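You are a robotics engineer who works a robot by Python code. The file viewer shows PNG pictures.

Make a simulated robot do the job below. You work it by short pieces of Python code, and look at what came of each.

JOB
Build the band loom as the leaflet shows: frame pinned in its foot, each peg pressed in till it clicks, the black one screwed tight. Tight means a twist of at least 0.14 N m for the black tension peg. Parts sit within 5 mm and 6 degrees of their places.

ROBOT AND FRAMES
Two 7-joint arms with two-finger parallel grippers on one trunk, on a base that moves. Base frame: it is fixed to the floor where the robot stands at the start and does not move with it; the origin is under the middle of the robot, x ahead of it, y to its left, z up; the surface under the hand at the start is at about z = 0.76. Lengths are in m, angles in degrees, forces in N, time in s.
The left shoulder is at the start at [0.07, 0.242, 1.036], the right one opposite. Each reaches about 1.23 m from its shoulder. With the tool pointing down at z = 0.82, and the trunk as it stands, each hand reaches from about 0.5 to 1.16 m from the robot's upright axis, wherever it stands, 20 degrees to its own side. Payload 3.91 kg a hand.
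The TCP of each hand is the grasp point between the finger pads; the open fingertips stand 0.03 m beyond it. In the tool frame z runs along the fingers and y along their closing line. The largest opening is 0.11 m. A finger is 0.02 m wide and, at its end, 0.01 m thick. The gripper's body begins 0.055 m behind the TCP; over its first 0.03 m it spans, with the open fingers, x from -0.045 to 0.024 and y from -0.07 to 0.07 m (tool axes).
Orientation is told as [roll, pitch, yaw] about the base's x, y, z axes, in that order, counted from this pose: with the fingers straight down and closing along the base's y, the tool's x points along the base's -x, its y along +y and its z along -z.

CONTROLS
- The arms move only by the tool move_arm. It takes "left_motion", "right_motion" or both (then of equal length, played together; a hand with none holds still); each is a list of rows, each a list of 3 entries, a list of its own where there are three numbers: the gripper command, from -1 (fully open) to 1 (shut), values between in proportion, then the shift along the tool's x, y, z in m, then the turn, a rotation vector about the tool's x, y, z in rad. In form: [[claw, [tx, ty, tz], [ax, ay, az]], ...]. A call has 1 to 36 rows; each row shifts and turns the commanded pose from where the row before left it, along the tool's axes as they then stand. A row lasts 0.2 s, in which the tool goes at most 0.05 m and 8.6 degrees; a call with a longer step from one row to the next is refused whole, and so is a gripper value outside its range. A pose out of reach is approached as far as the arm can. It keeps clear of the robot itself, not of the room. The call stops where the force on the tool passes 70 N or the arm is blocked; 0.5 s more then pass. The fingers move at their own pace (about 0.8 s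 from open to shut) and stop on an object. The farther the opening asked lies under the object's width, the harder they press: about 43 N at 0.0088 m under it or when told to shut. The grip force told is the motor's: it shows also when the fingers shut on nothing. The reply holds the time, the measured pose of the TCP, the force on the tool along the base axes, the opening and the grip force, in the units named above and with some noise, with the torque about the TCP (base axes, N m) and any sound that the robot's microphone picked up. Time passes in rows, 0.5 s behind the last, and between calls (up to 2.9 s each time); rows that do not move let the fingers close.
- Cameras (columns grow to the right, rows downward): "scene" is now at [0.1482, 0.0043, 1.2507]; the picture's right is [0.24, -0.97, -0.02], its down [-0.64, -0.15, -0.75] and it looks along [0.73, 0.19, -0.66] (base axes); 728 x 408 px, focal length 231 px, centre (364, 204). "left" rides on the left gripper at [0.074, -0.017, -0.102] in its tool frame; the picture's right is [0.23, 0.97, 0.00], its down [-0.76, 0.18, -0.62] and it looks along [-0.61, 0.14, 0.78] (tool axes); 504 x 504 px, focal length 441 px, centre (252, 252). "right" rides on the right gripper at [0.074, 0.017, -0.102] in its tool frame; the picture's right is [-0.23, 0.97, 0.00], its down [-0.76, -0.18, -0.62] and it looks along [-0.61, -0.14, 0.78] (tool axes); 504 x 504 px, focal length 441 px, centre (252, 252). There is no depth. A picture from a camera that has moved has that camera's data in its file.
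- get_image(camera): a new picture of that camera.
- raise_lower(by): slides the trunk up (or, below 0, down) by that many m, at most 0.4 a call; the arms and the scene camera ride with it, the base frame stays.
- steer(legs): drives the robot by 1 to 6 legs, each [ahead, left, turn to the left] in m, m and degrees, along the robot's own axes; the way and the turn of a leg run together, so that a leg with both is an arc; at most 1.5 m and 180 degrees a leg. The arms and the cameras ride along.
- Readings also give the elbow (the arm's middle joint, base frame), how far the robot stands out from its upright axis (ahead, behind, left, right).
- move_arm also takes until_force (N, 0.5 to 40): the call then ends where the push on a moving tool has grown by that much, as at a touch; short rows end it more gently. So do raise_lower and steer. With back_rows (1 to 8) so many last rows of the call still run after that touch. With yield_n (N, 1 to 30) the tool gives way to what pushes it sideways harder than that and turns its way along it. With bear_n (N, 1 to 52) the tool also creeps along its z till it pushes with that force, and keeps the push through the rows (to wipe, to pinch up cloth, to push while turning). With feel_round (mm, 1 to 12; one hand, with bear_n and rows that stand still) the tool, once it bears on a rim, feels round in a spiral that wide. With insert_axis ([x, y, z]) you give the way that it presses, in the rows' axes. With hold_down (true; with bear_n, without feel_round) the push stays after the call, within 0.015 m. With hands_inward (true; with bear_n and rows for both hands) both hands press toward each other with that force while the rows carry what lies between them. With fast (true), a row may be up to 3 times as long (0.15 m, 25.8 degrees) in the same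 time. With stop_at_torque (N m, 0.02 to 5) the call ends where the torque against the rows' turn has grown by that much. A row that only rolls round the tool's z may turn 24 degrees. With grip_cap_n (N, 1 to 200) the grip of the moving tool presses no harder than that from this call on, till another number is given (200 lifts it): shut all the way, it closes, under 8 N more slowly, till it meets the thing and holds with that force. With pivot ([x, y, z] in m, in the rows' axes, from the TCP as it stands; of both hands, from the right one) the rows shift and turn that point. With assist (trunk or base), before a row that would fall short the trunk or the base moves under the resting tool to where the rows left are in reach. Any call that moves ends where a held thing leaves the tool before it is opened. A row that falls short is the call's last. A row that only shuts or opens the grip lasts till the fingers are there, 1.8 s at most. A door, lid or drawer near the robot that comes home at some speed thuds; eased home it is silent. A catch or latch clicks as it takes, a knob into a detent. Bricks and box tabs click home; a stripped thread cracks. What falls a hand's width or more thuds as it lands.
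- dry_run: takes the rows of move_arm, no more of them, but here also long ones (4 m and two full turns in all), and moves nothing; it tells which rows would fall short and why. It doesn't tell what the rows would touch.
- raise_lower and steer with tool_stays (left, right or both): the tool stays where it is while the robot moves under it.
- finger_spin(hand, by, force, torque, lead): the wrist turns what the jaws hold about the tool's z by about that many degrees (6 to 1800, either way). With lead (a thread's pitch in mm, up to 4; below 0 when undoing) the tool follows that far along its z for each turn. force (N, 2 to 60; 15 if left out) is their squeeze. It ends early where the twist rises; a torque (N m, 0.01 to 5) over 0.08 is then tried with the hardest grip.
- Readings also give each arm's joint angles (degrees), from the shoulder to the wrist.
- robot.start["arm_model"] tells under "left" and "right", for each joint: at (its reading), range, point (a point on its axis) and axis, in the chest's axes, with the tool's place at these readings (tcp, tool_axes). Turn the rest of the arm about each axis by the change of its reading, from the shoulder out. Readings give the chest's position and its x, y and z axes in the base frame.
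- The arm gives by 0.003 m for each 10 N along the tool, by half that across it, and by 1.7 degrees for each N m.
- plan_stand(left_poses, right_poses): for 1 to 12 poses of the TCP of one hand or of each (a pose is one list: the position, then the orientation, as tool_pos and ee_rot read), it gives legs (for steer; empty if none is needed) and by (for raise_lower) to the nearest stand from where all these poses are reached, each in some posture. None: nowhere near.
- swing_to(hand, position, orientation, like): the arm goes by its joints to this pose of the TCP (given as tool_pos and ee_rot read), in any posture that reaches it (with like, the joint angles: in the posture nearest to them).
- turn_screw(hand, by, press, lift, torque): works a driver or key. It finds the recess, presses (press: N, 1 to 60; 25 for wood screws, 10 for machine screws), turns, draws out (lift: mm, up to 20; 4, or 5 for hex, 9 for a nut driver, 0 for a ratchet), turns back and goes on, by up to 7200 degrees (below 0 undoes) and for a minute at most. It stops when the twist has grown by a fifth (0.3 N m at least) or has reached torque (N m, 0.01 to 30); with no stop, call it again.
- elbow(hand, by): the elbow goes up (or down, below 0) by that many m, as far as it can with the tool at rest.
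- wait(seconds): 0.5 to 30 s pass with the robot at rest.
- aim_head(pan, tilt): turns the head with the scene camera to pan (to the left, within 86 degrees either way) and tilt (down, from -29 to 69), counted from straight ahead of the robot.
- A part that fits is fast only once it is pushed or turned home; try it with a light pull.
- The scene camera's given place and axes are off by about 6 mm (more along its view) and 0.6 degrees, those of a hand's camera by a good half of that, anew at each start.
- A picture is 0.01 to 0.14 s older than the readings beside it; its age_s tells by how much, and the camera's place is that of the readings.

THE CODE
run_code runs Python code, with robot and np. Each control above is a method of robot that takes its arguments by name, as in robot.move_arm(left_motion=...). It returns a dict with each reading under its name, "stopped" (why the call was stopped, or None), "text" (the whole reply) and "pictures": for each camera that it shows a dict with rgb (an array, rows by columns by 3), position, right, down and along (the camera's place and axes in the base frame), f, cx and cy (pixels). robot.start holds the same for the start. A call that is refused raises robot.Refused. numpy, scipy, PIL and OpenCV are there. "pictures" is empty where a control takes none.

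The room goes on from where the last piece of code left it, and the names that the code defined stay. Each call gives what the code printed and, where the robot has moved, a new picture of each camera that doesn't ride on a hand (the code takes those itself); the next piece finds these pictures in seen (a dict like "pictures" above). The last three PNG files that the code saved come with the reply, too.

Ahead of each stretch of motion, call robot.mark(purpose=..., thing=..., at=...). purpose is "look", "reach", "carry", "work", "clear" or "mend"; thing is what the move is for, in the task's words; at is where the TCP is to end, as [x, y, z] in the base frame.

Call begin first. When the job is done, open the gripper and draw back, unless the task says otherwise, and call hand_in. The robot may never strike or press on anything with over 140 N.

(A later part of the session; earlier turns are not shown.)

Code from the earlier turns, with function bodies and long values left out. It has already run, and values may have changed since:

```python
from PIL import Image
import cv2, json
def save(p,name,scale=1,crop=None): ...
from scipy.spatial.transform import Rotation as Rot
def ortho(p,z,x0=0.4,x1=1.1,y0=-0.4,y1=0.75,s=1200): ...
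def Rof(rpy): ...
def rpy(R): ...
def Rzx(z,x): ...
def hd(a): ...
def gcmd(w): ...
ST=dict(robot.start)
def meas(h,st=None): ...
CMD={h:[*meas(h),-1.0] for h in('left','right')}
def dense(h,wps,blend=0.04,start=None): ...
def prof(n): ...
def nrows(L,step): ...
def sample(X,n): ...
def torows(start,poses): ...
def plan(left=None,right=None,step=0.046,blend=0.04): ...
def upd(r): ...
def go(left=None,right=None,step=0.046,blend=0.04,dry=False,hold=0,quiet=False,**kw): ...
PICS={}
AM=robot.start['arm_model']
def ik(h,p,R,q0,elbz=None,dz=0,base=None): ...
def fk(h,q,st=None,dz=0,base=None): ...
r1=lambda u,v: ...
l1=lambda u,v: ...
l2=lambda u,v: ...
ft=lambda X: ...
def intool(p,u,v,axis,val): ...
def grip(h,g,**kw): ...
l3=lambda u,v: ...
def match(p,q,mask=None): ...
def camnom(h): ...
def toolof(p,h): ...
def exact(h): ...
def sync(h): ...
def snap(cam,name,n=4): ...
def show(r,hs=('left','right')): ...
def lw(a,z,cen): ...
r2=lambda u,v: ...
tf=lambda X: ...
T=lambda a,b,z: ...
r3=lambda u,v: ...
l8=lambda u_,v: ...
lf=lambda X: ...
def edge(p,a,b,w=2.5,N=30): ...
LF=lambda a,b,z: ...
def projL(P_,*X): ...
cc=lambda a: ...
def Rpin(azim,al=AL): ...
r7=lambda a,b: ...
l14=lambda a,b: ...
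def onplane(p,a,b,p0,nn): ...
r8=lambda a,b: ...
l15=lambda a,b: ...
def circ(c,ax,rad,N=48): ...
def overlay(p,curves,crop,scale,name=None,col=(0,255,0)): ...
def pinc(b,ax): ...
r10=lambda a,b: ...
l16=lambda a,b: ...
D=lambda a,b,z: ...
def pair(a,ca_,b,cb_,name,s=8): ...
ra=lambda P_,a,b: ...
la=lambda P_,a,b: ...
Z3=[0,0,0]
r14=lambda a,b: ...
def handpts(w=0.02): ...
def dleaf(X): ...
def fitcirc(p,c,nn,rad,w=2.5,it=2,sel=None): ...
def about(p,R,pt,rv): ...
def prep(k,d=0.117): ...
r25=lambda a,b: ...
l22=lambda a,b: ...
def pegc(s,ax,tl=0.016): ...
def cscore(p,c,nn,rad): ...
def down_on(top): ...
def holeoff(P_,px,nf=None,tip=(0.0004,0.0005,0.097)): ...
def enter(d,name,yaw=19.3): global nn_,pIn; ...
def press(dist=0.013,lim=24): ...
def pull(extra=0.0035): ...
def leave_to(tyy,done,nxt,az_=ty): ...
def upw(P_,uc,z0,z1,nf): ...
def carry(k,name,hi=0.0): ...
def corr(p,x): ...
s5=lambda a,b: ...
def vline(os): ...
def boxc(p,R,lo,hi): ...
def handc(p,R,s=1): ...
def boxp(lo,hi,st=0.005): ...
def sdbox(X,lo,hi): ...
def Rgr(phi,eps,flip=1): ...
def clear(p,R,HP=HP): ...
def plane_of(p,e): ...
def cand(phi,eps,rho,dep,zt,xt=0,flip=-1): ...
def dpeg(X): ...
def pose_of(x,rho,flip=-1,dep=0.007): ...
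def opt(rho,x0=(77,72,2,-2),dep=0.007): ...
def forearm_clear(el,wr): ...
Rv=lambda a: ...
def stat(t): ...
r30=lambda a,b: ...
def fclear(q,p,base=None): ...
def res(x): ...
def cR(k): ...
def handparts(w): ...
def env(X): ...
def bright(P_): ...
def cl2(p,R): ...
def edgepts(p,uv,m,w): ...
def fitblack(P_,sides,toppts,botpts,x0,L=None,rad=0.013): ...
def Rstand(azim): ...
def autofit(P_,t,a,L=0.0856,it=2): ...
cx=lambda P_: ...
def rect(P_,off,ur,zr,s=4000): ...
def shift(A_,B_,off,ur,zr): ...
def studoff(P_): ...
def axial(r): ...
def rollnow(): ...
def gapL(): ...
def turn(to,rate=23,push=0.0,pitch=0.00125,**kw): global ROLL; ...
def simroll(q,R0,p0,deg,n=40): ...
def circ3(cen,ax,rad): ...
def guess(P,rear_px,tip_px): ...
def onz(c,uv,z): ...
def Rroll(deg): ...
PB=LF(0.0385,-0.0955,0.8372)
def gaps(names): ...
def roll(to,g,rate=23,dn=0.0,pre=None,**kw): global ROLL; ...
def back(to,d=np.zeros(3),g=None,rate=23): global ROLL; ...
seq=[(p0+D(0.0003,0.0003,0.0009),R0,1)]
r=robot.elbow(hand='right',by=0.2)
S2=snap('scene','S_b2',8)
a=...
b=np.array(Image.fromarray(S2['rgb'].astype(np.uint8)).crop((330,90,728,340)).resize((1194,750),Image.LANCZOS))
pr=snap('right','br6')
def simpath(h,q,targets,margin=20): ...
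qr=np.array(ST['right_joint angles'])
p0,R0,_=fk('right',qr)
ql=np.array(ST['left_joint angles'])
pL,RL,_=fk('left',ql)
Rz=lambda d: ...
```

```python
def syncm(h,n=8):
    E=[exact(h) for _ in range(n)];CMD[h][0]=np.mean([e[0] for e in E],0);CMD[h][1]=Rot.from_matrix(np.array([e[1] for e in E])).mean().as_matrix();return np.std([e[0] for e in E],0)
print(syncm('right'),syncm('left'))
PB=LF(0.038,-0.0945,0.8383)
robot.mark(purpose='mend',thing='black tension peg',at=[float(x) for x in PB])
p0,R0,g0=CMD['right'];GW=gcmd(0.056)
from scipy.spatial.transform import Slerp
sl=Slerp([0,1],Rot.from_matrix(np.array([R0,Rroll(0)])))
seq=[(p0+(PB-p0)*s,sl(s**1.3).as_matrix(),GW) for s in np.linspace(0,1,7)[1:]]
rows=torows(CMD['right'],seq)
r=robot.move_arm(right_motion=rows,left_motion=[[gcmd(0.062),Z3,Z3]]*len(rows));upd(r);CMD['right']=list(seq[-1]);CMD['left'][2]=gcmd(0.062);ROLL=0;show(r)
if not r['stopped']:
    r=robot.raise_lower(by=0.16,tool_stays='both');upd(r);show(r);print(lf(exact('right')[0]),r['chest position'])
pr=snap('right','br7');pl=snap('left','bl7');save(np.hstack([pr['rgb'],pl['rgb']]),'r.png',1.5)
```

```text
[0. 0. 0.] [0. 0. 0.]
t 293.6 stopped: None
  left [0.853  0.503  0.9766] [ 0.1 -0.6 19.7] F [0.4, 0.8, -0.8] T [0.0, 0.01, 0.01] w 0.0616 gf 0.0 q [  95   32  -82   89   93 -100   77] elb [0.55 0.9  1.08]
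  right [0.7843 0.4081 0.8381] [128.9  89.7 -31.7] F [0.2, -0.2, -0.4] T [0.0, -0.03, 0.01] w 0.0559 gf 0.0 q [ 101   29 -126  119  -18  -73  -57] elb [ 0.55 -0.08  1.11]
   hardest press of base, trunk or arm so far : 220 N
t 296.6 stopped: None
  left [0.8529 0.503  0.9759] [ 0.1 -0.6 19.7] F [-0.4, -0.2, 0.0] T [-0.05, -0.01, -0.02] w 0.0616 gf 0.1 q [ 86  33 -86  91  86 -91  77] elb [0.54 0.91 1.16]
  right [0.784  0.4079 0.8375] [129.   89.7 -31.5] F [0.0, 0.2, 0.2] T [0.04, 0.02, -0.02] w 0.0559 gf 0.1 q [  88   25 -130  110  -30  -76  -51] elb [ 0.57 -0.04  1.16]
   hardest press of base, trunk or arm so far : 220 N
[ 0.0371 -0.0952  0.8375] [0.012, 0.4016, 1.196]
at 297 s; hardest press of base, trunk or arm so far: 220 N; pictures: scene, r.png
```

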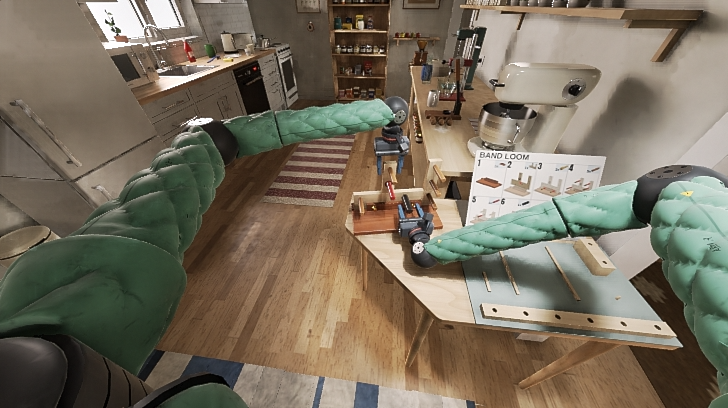

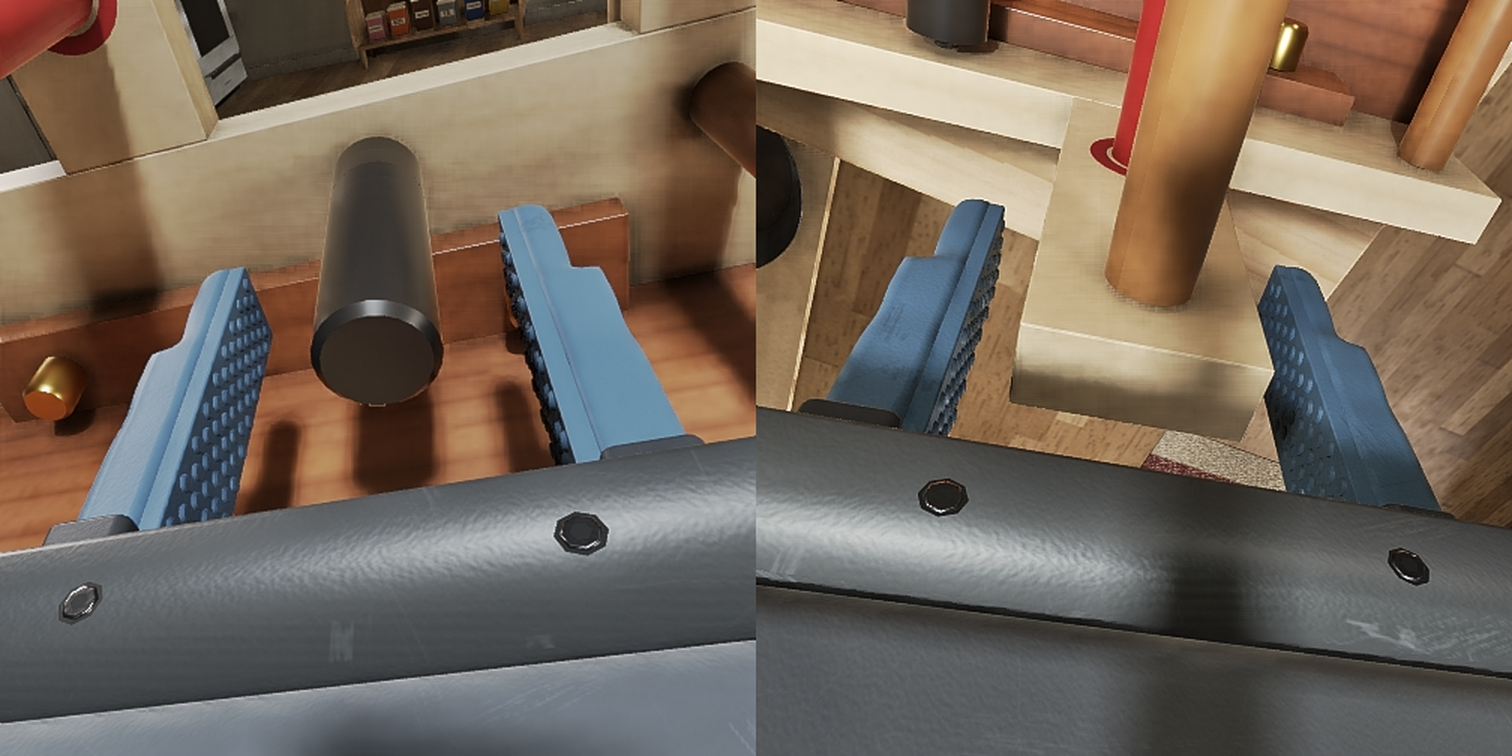

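```python
robot.mark(purpose='mend',thing='black tension peg',at=[float(x) for x in PB])
r=robot.raise_lower(by=0.17,tool_stays='both');upd(r);show(r);print(lf(exact('right')[0]),r['chest position'])
pr=snap('right','br8');pl=snap('left','bl8');save(np.hstack([pr['rgb'],pl['rgb']]),'r.png',1.5)
im=np.hstack([np.array(Image.fromarray(PICS[n_]['rgb'].astype(np.uint8)).crop((170,70,350,300)).resize((540,690),Image.LANCZOS)) for n_ in ('R42','br3','br8')]);save(im,'o.png')
qr=np.array(ST['right_joint angles']);p0,R0,_=fk('right',qr);q=qr;ro=0
for to in (60,80,-60,80,-60,80):
    q,e,zm=simpath('right',q,[(p0,R0@Rz(x),0) for x in np.linspace(ro,to,25)]);ro=to;print('     roll',to,q.round(),e.round(2))
print(robot.dry_run(right_motion=[[1,Z3,[0,0,np.radians(20)]]]*4+[[1,Z3,[0,0,-np.radians(20)]]]*7)['text'])
```

```text
t 299.7 stopped: None
  left [0.8527 0.5034 0.9745] [ 0.1 -0.6 19.6] F [0.7, 0.1, -0.1] T [-0.03, -0.01, 0.03] w 0.0616 gf 0.1 q [ 77  31 -91  87  78 -81  76] elb [0.54 0.89 1.25]
  right [0.7859 0.4074 0.8368] [151.   89.7  -9.5] F [-0.4, -0.5, -0.2] T [-0.01, 0.0, -0.02] w 0.0559 gf 0.1 q [  76   20 -134   94  -38  -77  -43] elb [0.57 0.01 1.2 ]
   hardest press of base, trunk or arm so far : 220 N
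[ 0.0382 -0.0935  0.8368] [0.0131, 0.4016, 1.3622]
     roll 60 [  66.   26. -119.   94.  -46.  -70.    8.] [ 0.53 -0.05  1.14]
     roll 80 [  63.   27. -115.   94.  -48.  -67.   25.] [ 0.52 -0.06  1.12]
     roll -60 [  71.   23. -127.   94.  -42.  -74. -108.] [ 0.56 -0.02  1.17]
     roll 80 [ 49.  31. -95.  94. -55. -56.  16.] [ 0.44 -0.08  1.04]
     roll -60 [  71.   23. -127.   94.  -42.  -74. -108.] [ 0.56 -0.02  1.17]
     roll 80 [ 49.  31. -95.  94. -55. -56.  15.] [ 0.44 -0.08  1.04]
every row is in reach
at 300 s; hardest press of base, trunk or arm so far: 220 N; pictures: scene, r.png, o.png
```

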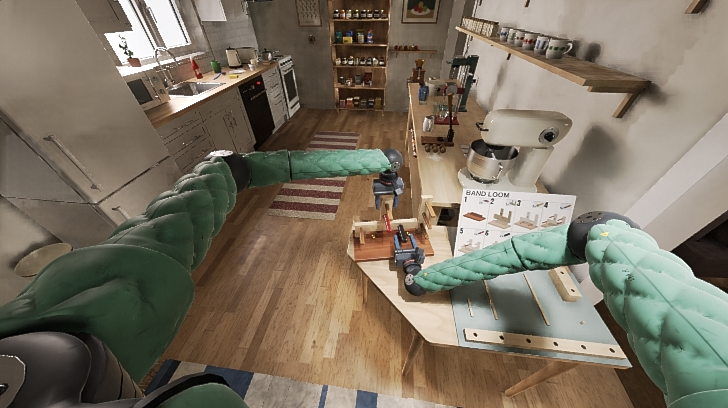

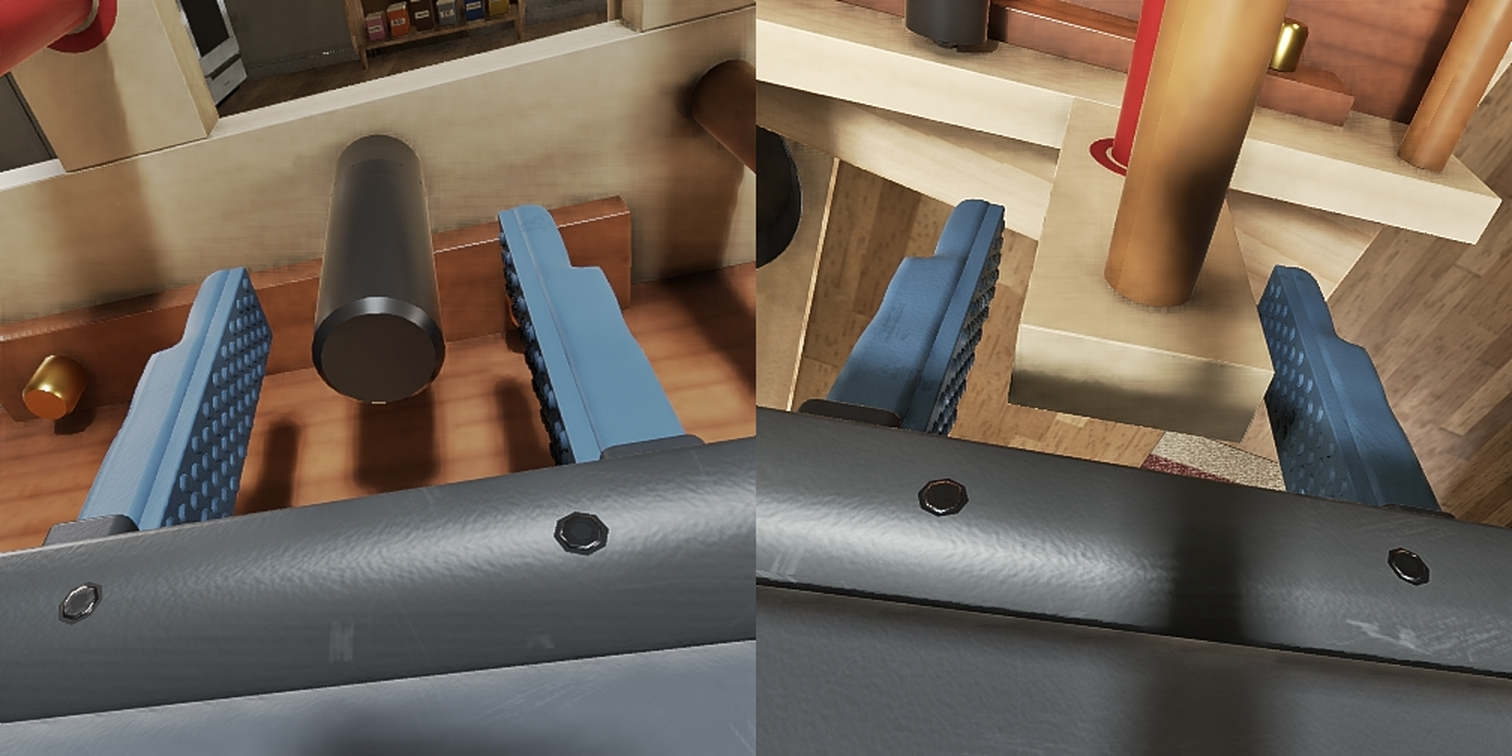

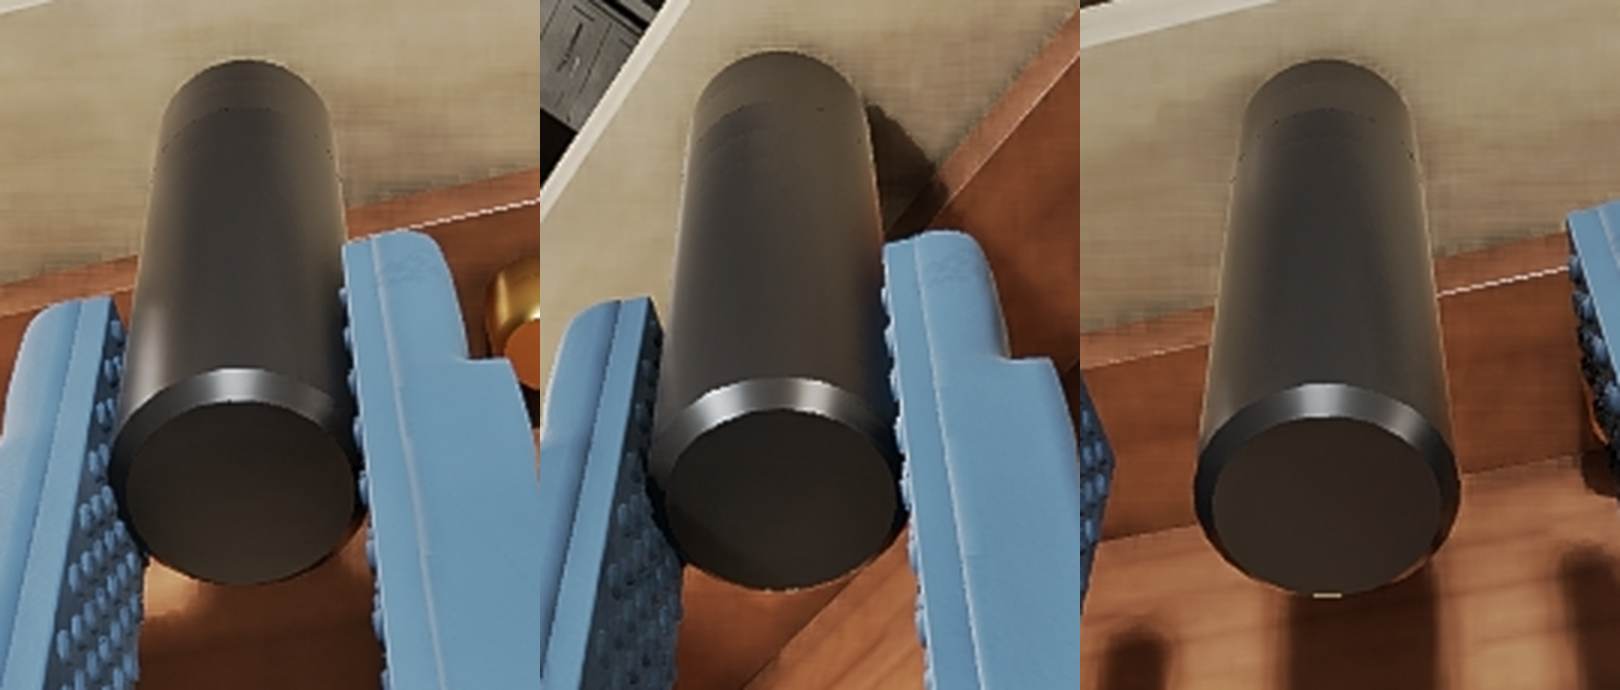

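```python
sync('right');sync('left')
robot.mark(purpose='work',thing='black tension peg',at=[float(x) for x in PB])
r=robot.move_arm(right_motion=[[1,[0.0002,0.0003,0],Z3]],left_motion=[[1,Z3,Z3]],grip_cap_n=12);upd(r);show(r);CMD['left'][2]=1;CMD['right'][2]=1
print(axial(r))
if r['right_gripper_width']<0.027 and np.linalg.norm(r['right_force'])<12:
    r=roll(75,1,rate=15,dn=0.0003,stop_at_torque=0.12)
    print(np.round(r['right_joint angles']),[k for k in r if 'leant' in k])
pl=snap('left','bl9');pr=snap('right','br9');save(pr,'r.png',2);gaps(['L33','bl8','bl9'])
```

```text
t 302.2 stopped: None
  left [0.8538 0.5035 0.9752] [-0.  -0.6 19.4] F [0.3, 0.2, -0.9] T [0.08, -0.12, 0.08] w 0.0449 gf 12.6 q [ 77  31 -91  87  78 -81  76] elb [0.54 0.89 1.25]
  right [0.7849 0.4082 0.838 ] [105.6  89.8 -55. ] F [0.3, 0.3, 0.1] T [0.01, -0.03, 0.01] w 0.0251 gf 9.8 q [  74   20 -132   94  -39  -76  -44] elb [ 0.56 -0.    1.2 ]
   hardest press of base, trunk or arm so far : 220 N
(-0.0, array([-0.2,  0.4,  0.1]))
t 303.7 None None roll 75.0 twist,F (-0.002, array([0.3, 2.2, 0.3])) w 0.0246 gf 8.6 tcp [ 0.0386 -0.0931  0.8372] elb 1.102 | L [1.7, 1.5, -0.7] [0.07, 0.05, 0.1]
[  60.   28. -110.   94.  -50.  -65.   18.] []
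at 304 s; hardest press of base, trunk or arm so far: 220 N; pictures: scene, r.png, l.png
```

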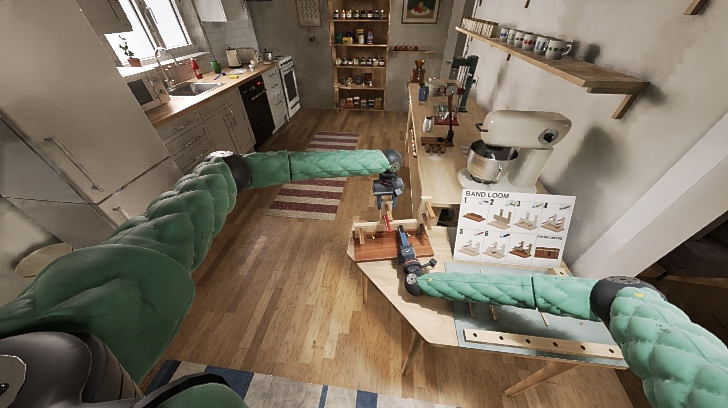

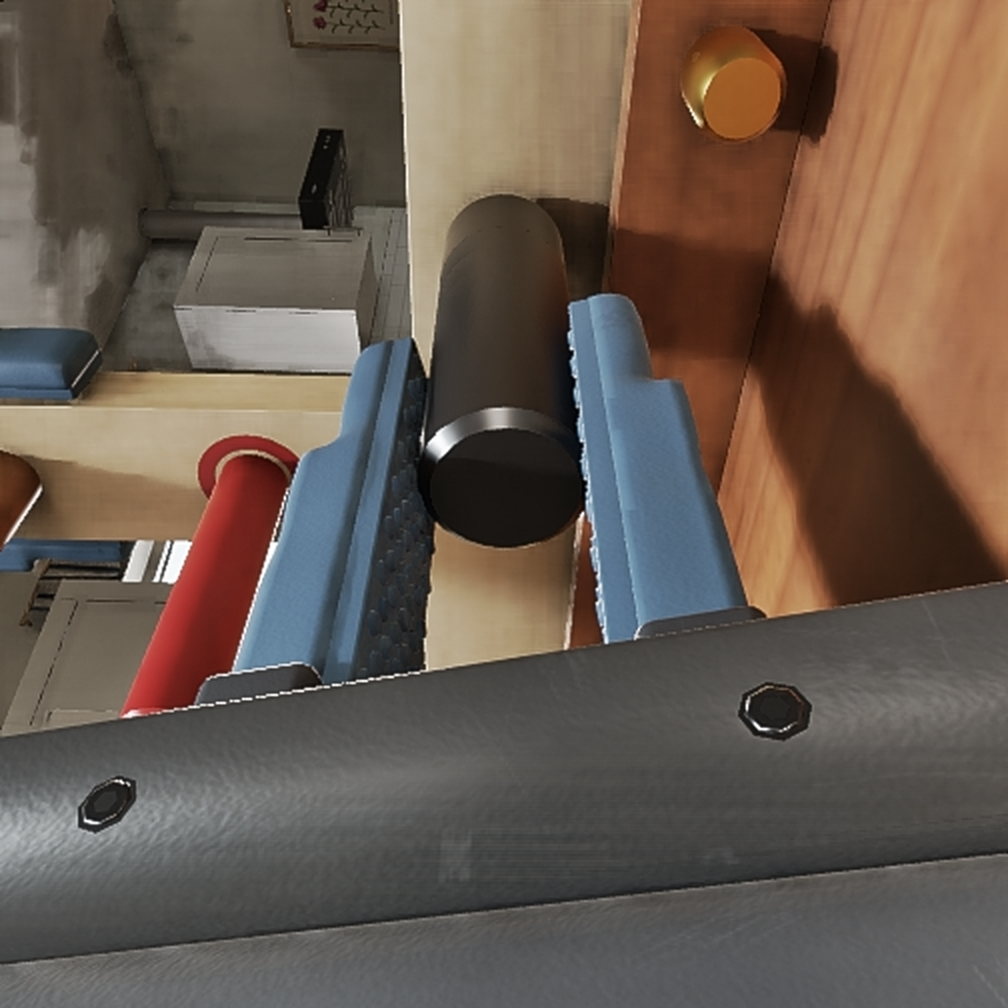

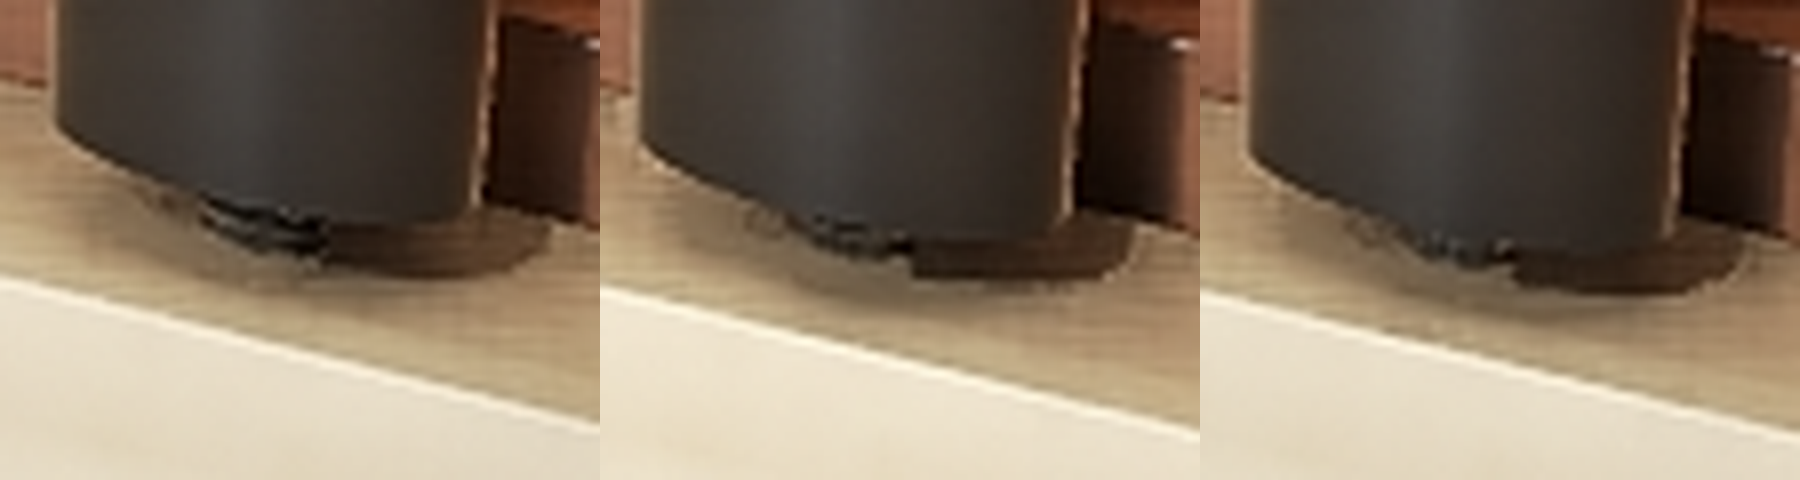

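```python
def gappx(P):
    g=P['rgb'].astype(float).mean(2);out=[]
    for c in range(105,112):
        col=g[:,c];d=np.diff(col)
        i=10+np.argmax(d[10:31]);w=np.clip(d[i-1:i+2],0,None);e1=(w@np.arange(i-1,i+2))/w.sum()
        j=33+np.argmax(d[33:50]);w=np.clip(d[j-1:j+2],0,None);e2=(w@np.arange(j-1,j+2))/w.sum()
        out.append(e2-e1)
    return round(float(np.median(out)),2)
print([(n_,gappx(PICS[n_])) for n_ in ('L33','bl1','bl2','bl3','bl5','bl8','bl9')])
NS=0
def ok(r): return (not r['stopped']) and r['right_elbow'][2]>0.99 and not [k for k in r if 'leant' in k] and np.linalg.norm(r['right_force'])<14 and not r.get('heard')
def stroke(lo=-55,hi=75,rate=19,tq=0.12):
    global NS
    robot.mark(purpose='work',thing='black tension peg',at=[float(x) for x in PB])
    r=back(lo)
    if not ok(r): return False
    r=roll(hi,1,pre=1,rate=rate,dn=(hi-lo)/360*0.00125,stop_at_torque=tq);NS+=1
    P=snap('left','st%d'%NS);print('   stroke',NS,'gap px',gappx(P),np.round(r['right_joint angles']))
    return ok(r)
if stroke(-35,75): stroke(-55,75)
pr=snap('right','br10');save(pr,'r.png',2);gaps(['L33','bl9','st%d'%NS])
```

```text
[('L33', 17.32), ('bl1', 17.0), ('bl2', 17.0), ('bl3', 16.77), ('bl5', 16.09), ('bl8', 15.66), ('bl9', 15.23)]
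t 305.8 None None roll -35.2 twist,F (0.012, array([-0.3,  0.4,  0.3])) w 0.0359 tcp [ 0.0378 -0.0951  0.8378] elb 1.2174 [  77.   18. -136.   94.  -36.  -79.  -77.]
t 308.2 None None roll 75.1 twist,F (-0.011, array([2.4, 2.1, 1.3])) w 0.0253 gf 12.9 tcp [ 0.0376 -0.0927  0.8377] elb 1.075 | L [0.1, 2.4, -0.4] [0.03, 0.12, 0.06]
   stroke 1 gap px 14.34 [  55.   30. -103.   94.  -52.  -61.   15.]
t 310.5 None None roll -55.3 twist,F (0.003, array([ 0.9,  0. , -0.6])) w 0.0364 tcp [ 0.0391 -0.0931  0.8381] elb 1.211 [  76.   19. -135.   94.  -38.  -78.  -98.]
t 313.5 None None roll 74.9 twist,F (0.009, array([-0.4, -0.4, -0.3])) w 0.0247 gf 12.0 tcp [ 0.0391 -0.0923  0.8399] elb 1.0512 | L [2.2, -0.5, 0.3] [0.13, 0.18, 0.1]
   stroke 2 gap px 13.26 [ 51.  30. -97.  94. -55. -58.  12.]
at 314 s; hardest press of base, trunk or arm so far: 220 N; pictures: scene, r.png, l.png
```

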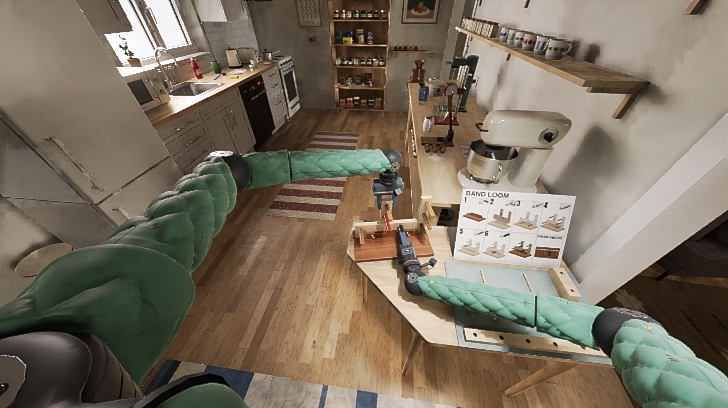

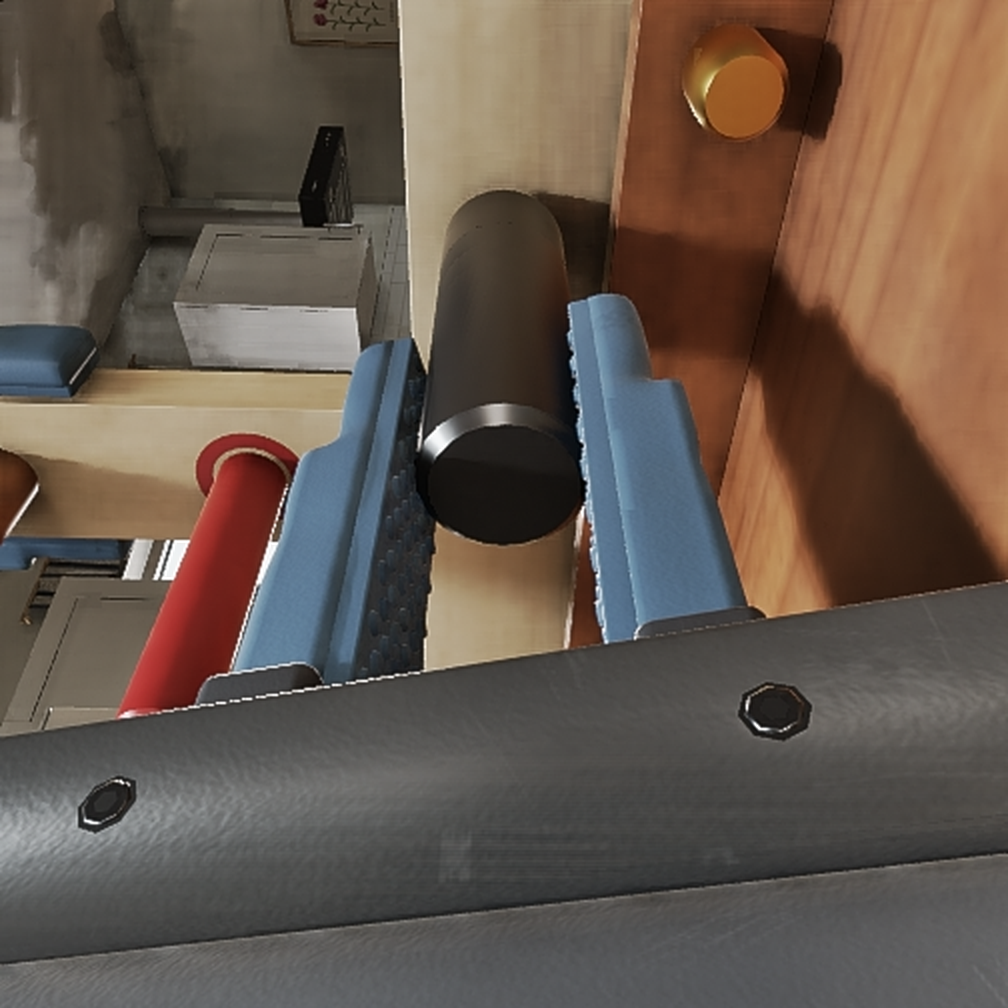

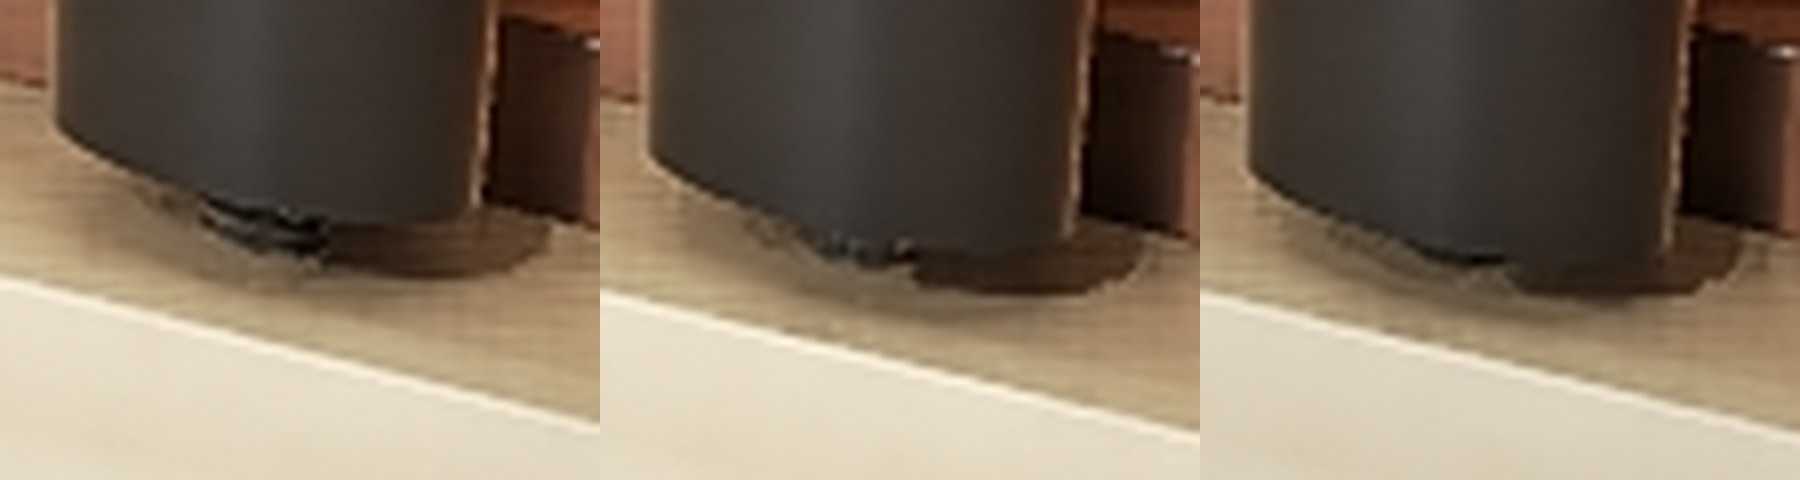

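```python
def stroke(lo=-55,hi=75,rate=19,tq=0.10,cap=9):
    global NS,r
    robot.mark(purpose='work',thing='black tension peg',at=[float(x) for x in CMD['right'][0]])
    r=back(lo)
    if not ok(r): return False
    r=roll(hi,1,pre=1,rate=rate,dn=(hi-lo)/360*0.0015,stop_at_torque=tq,grip_cap_n=cap);NS+=1
    P=snap('left','st%d'%NS);g=gappx(P);prev=gappx(PICS['st%d'%(NS-1)]);print('   stroke',NS,'gap px',g,np.round(r['right_joint angles']))
    return ok(r) and abs(axial(r)[0])<0.09 and prev-g>0.4
for i in range(4):
    if not stroke(): break
pr=snap('right','br11');save(pr,'r.png',2);gaps(['L33','st2','st%d'%NS])
```

```text
t 315.7 None None roll -55.3 twist,F (-0.009, array([ 0.6, -0.1,  0. ])) w 0.0356 tcp [ 0.0382 -0.0919  0.8378] elb 1.179 [  71.   23. -127.   94.  -42.  -74. -103.]
t 318.7 None None roll 74.8 twist,F (0.04, array([-0.3,  0.2, -0.2])) w 0.0246 gf 8.0 tcp [ 0.0383 -0.0906  0.838 ] elb 1.0503 | L [1.3, 2.2, 0.9] [-0.1, 0.02, 0.08]
   stroke 3 gap px 12.4 [ 51.  30. -97.  94. -54. -58.  12.]
t 320.8 None None roll -55.4 twist,F (-0.019, array([ 0.1, -0.6,  0.2])) w 0.0356 tcp [ 0.0379 -0.0913  0.8373] elb 1.1743 [  71.   22. -127.   94.  -42.  -74. -103.]
t 323.7 None None roll 74.8 twist,F (-0.025, array([ 1.3, -1.1, -0.4])) w 0.0249 gf 9.9 tcp [ 0.0373 -0.0899  0.838 ] elb 1.0487 | L [1.5, 1.8, -0.1] [0.01, 0.09, 0.08]
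   stroke 4 gap px 11.1 [ 50.  30. -97.  93. -55. -57.  12.]
t 326.0 None None roll -55.3 twist,F (-0.009, array([-0.5, -0. ,  0. ])) w 0.0361 tcp [ 0.039  -0.0896  0.8384] elb 1.1761 [  71.   23. -127.   94.  -42.  -74. -103.]
t 329.1 None None roll 74.8 twist,F (-0.017, array([-2. ,  1.3, -0.5])) w 0.0253 gf 9.4 tcp [ 0.0391 -0.0897  0.8384] elb 1.0505 | L [0.1, 0.3, -0.1] [-0.04, 0.0, 0.16]
   stroke 5 gap px 10.25 [ 50.  30. -97.  93. -55. -57.  12.]
t 331.2 None None roll -55.2 twist,F (0.012, array([ 0.3, -0.2, -0.2])) w 0.0367 tcp [ 0.0374 -0.0887  0.8374] elb 1.1747 [  71.   23. -127.   93.  -42.  -74. -103.]
t 334.1 None None roll 75.0 twist,F (-0.009, array([-0.6, -1.2, -0.7])) w 0.0249 gf 6.4 tcp [ 0.0387 -0.0893  0.8375] elb 1.0436 | L [1.0, 0.2, 0.1] [-0.12, -0.03, 0.04]
   stroke 6 gap px 9.13 [ 50.  30. -96.  93. -55. -56.  12.]
at 334 s; hardest press of base, trunk or arm so far: 220 N; pictures: scene, r.png, l.png
```

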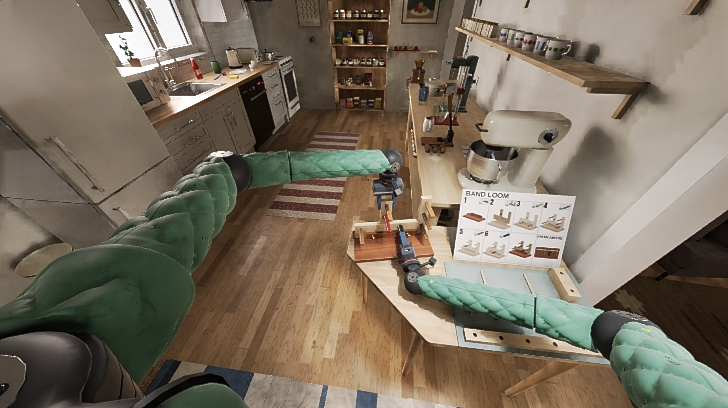

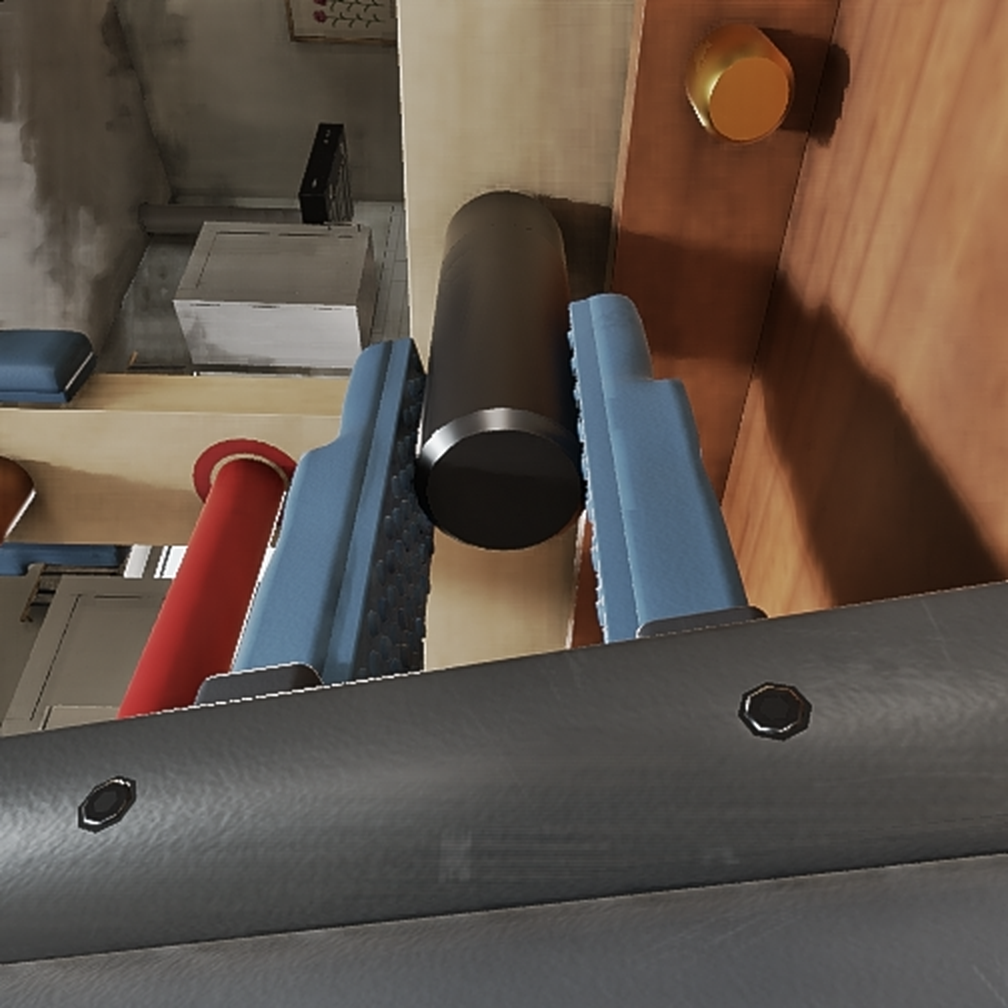

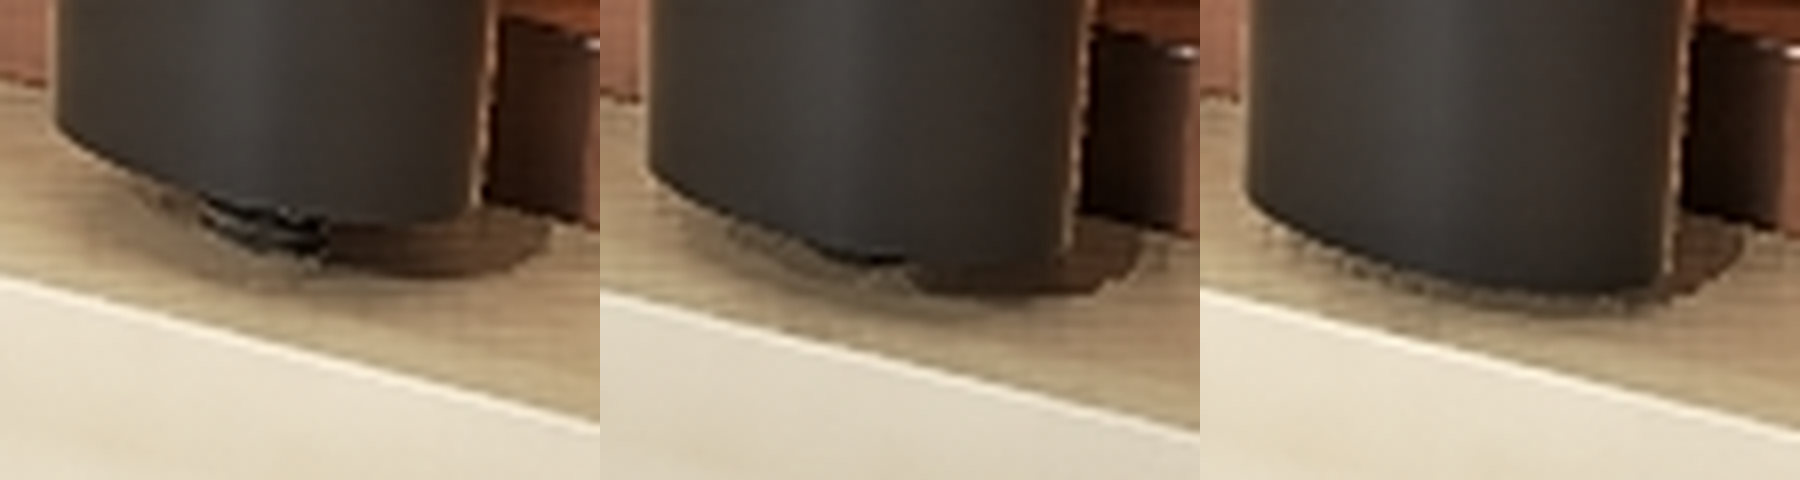

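```python
for i in range(3):
    if not stroke(rate=12,cap=10): break
print(r['text'])
pr=snap('right','br12');save(pr,'r.png',2);gaps(['st2','st6','st%d'%NS])
```

```text
t 336.2 None None roll -55.5 twist,F (-0.023, array([ 0.4, -0.7, -0.6])) w 0.0359 tcp [ 0.0367 -0.0901  0.8371] elb 1.1745 [  71.   23. -126.   93.  -42.  -73. -103.]
t 339.8 None None roll 75.1 twist,F (-0.043, array([ 0.6,  3.7, -1. ])) w 0.0249 gf 11.0 tcp [ 0.0388 -0.0896  0.8375] elb 1.0456 | L [1.7, 1.1, -0.7] [-0.01, 0.02, 0.08]
   stroke 7 gap px 8.27 [ 50.  30. -96.  93. -55. -57.  12.]
t 341.9 None None roll -55.3 twist,F (0.019, array([-0.2,  0.1, -0.6])) w 0.0358 tcp [ 0.0369 -0.09    0.8388] elb 1.1738 [  70.   23. -126.   93.  -42.  -73. -103.]
t 345.5 None None roll 74.9 twist,F (-0.008, array([2. , 2.3, 0. ])) w 0.0249 gf 11.5 tcp [ 0.0386 -0.0886  0.8375] elb 1.0462 | L [1.6, 0.4, -0.5] [0.01, 0.04, 0.1]
   stroke 8 gap px 8.02 [ 50.  30. -96.  93. -55. -57.  12.]
time: 345.5
left_tool_pos: [0.8548, 0.5044, 0.9753]
left_ee_rot: [0.1, -0.4, 19.4]
left_force: [1.6, 0.4, -0.5]
left_wrist_torque: [0.01, 0.04, 0.1]
left_gripper_width: 0.0449
left_finger_force: 13.1
left_joint angles: [76.6, 31.2, -90.7, 86.7, 78.1, -81.3, 75.8]
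left_elbow: [0.5402, 0.8916, 1.2505]
right_tool_pos: [0.7892, 0.4091, 0.8386]
right_ee_rot: [-90.2, 15.1, 109.2]
right_force: [2.8, -1.1, 0.0]
right_wrist_torque: [0.03, -0.11, 0.09]
right_gripper_width: 0.0249
right_finger_force: 11.5
right_joint angles: [49.7, 30.1, -95.8, 93.2, -54.9, -56.7, 11.5]
right_elbow: [0.4376, -0.0804, 1.0462]
right joints allow a turn about the tool's z of: [330.0, -210.0]
trunk travel left (down, up): [-0.807, 0.133]
robot x, y, heading: [0.001, 0.4046, 0.0]
stands out: [0.913, 0.27, 0.575, 0.566]
chest position: [0.014, 0.4019, 1.3655]
chest axes: [[0.9999, 0.0018, -0.0099], [-0.0018, 1.0, -0.0002], [0.0099, 0.0002, 1.0]]
head pan, tilt: [13.7, 40.9]
hardest press of base, trunk or arm so far: 220 N
stops so far: 3, the hardest at 99 N
at 346 s; hardest press of base, trunk or arm so far: 220 N; pictures: scene, r.png, l.png
```

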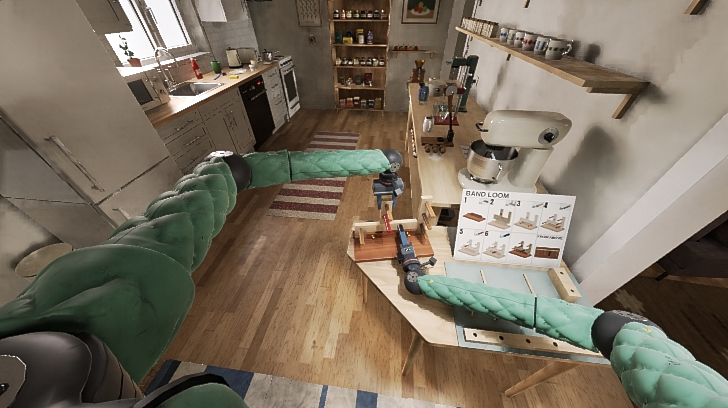

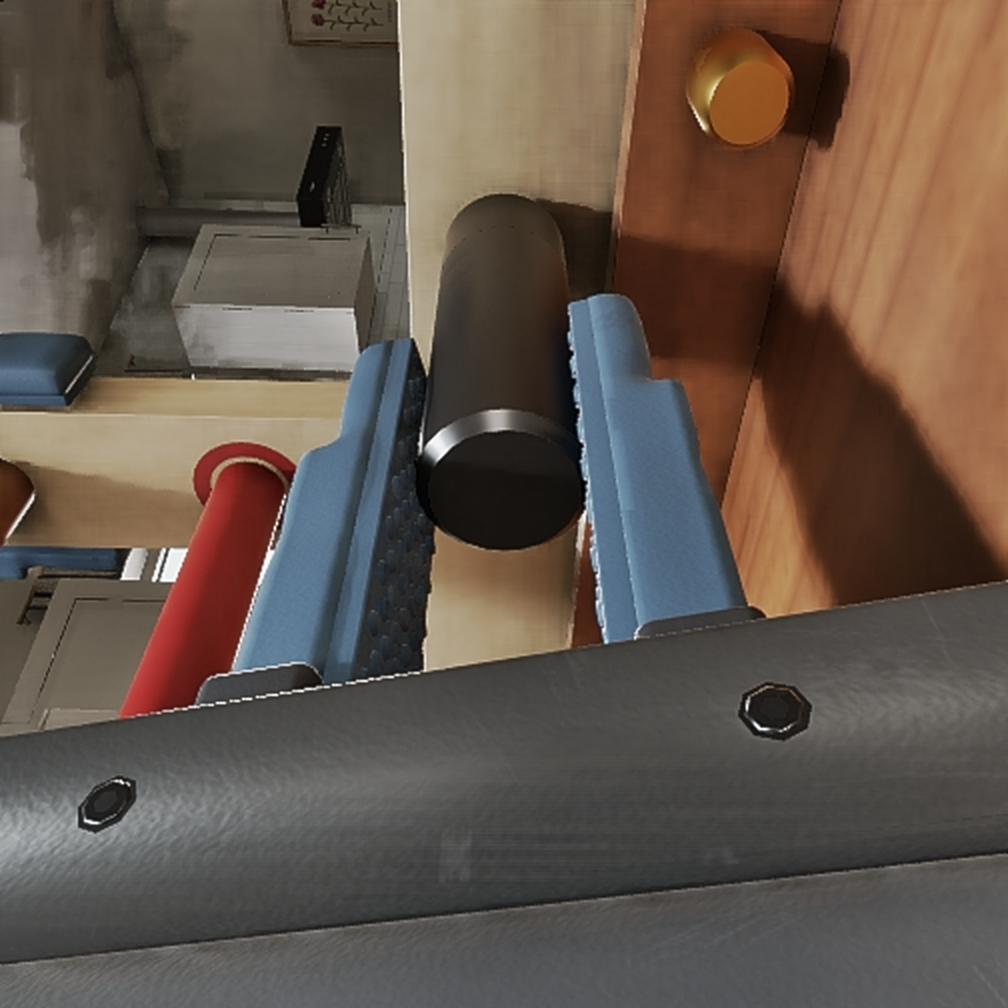

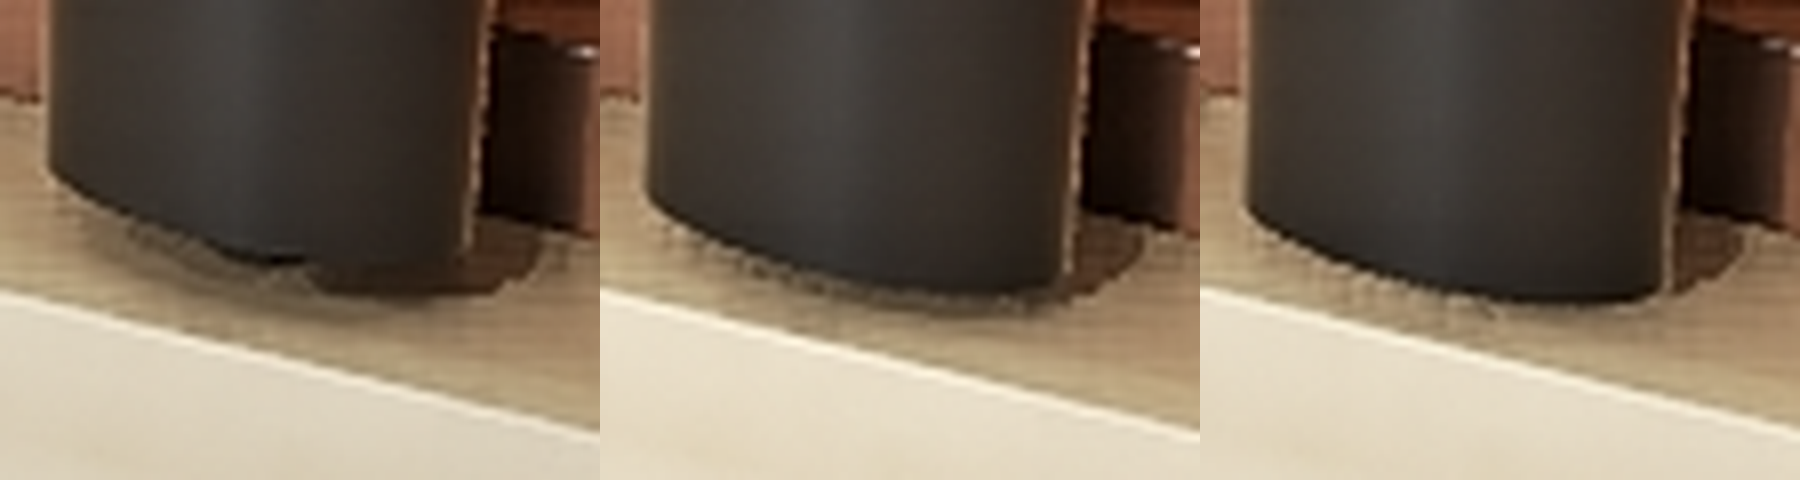

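```python
robot.mark(purpose='work',thing='black tension peg',at=[float(x) for x in CMD['right'][0]])
r=back(-35)
if ok(r):
    r=roll(68,1,pre=1,rate=3,dn=0.0001,stop_at_torque=0.19,grip_cap_n=32)
    print(r['text'])
P=snap('left','st9');NS=9;print(gappx(P))
pr=snap('right','br13');save(pr,'r.png',2);gaps(['st6','st8','st9'])
```

```text
t 347.4 None None roll -35.6 twist,F (0.013, array([0. , 0.3, 0.5])) w 0.0357 tcp [ 0.0379 -0.0903  0.8368] elb 1.1532 [  68.   25. -121.   93.  -45.  -70.  -86.]
t 355.6 None None roll 67.3 twist,F (-0.056, array([1.2, 3.1, 0.8])) w 0.0248 gf 26.2 tcp [ 0.0374 -0.0885  0.8368] elb 1.051 | L [1.7, 1.0, 0.4] [0.08, 0.01, 0.1]
time: 355.6
left_tool_pos: [0.855, 0.5042, 0.9753]
left_ee_rot: [0.1, -0.4, 19.4]
left_force: [1.7, 1.0, 0.4]
left_wrist_torque: [0.08, 0.01, 0.1]
left_gripper_width: 0.0449
left_finger_force: 12.9
left_joint angles: [76.6, 31.2, -90.8, 86.7, 78.0, -81.3, 75.8]
left_elbow: [0.5402, 0.8916, 1.2505]
right_tool_pos: [0.7891, 0.4094, 0.8388]
right_ee_rot: [-90.4, 22.7, 109.4]
right_force: [3.3, -0.1, 0.8]
right_wrist_torque: [0.0, -0.17, 0.24]
right_gripper_width: 0.0248
right_finger_force: 26.2
right_joint angles: [51.2, 30.0, -98.0, 93.2, -54.3, -57.7, 5.0]
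right_elbow: [0.444, -0.0807, 1.051]
right joints allow a turn about the tool's z of: [330.0, -200.0]
trunk travel left (down, up): [-0.807, 0.133]
robot x, y, heading: [0.001, 0.4046, 0.0]
stands out: [0.913, 0.27, 0.575, 0.567]
chest position: [0.0147, 0.4006, 1.3657]
chest axes: [[0.9999, 0.0017, -0.0101], [-0.0017, 1.0, -0.0002], [0.0101, 0.0002, 0.9999]]
head pan, tilt: [13.7, 40.9]
hardest press of base, trunk or arm so far: 220 N
stops so far: 3, the hardest at 99 N
7.7
at 356 s; hardest press of base, trunk or arm so far: 220 N; pictures: scene, r.png, l.png
```

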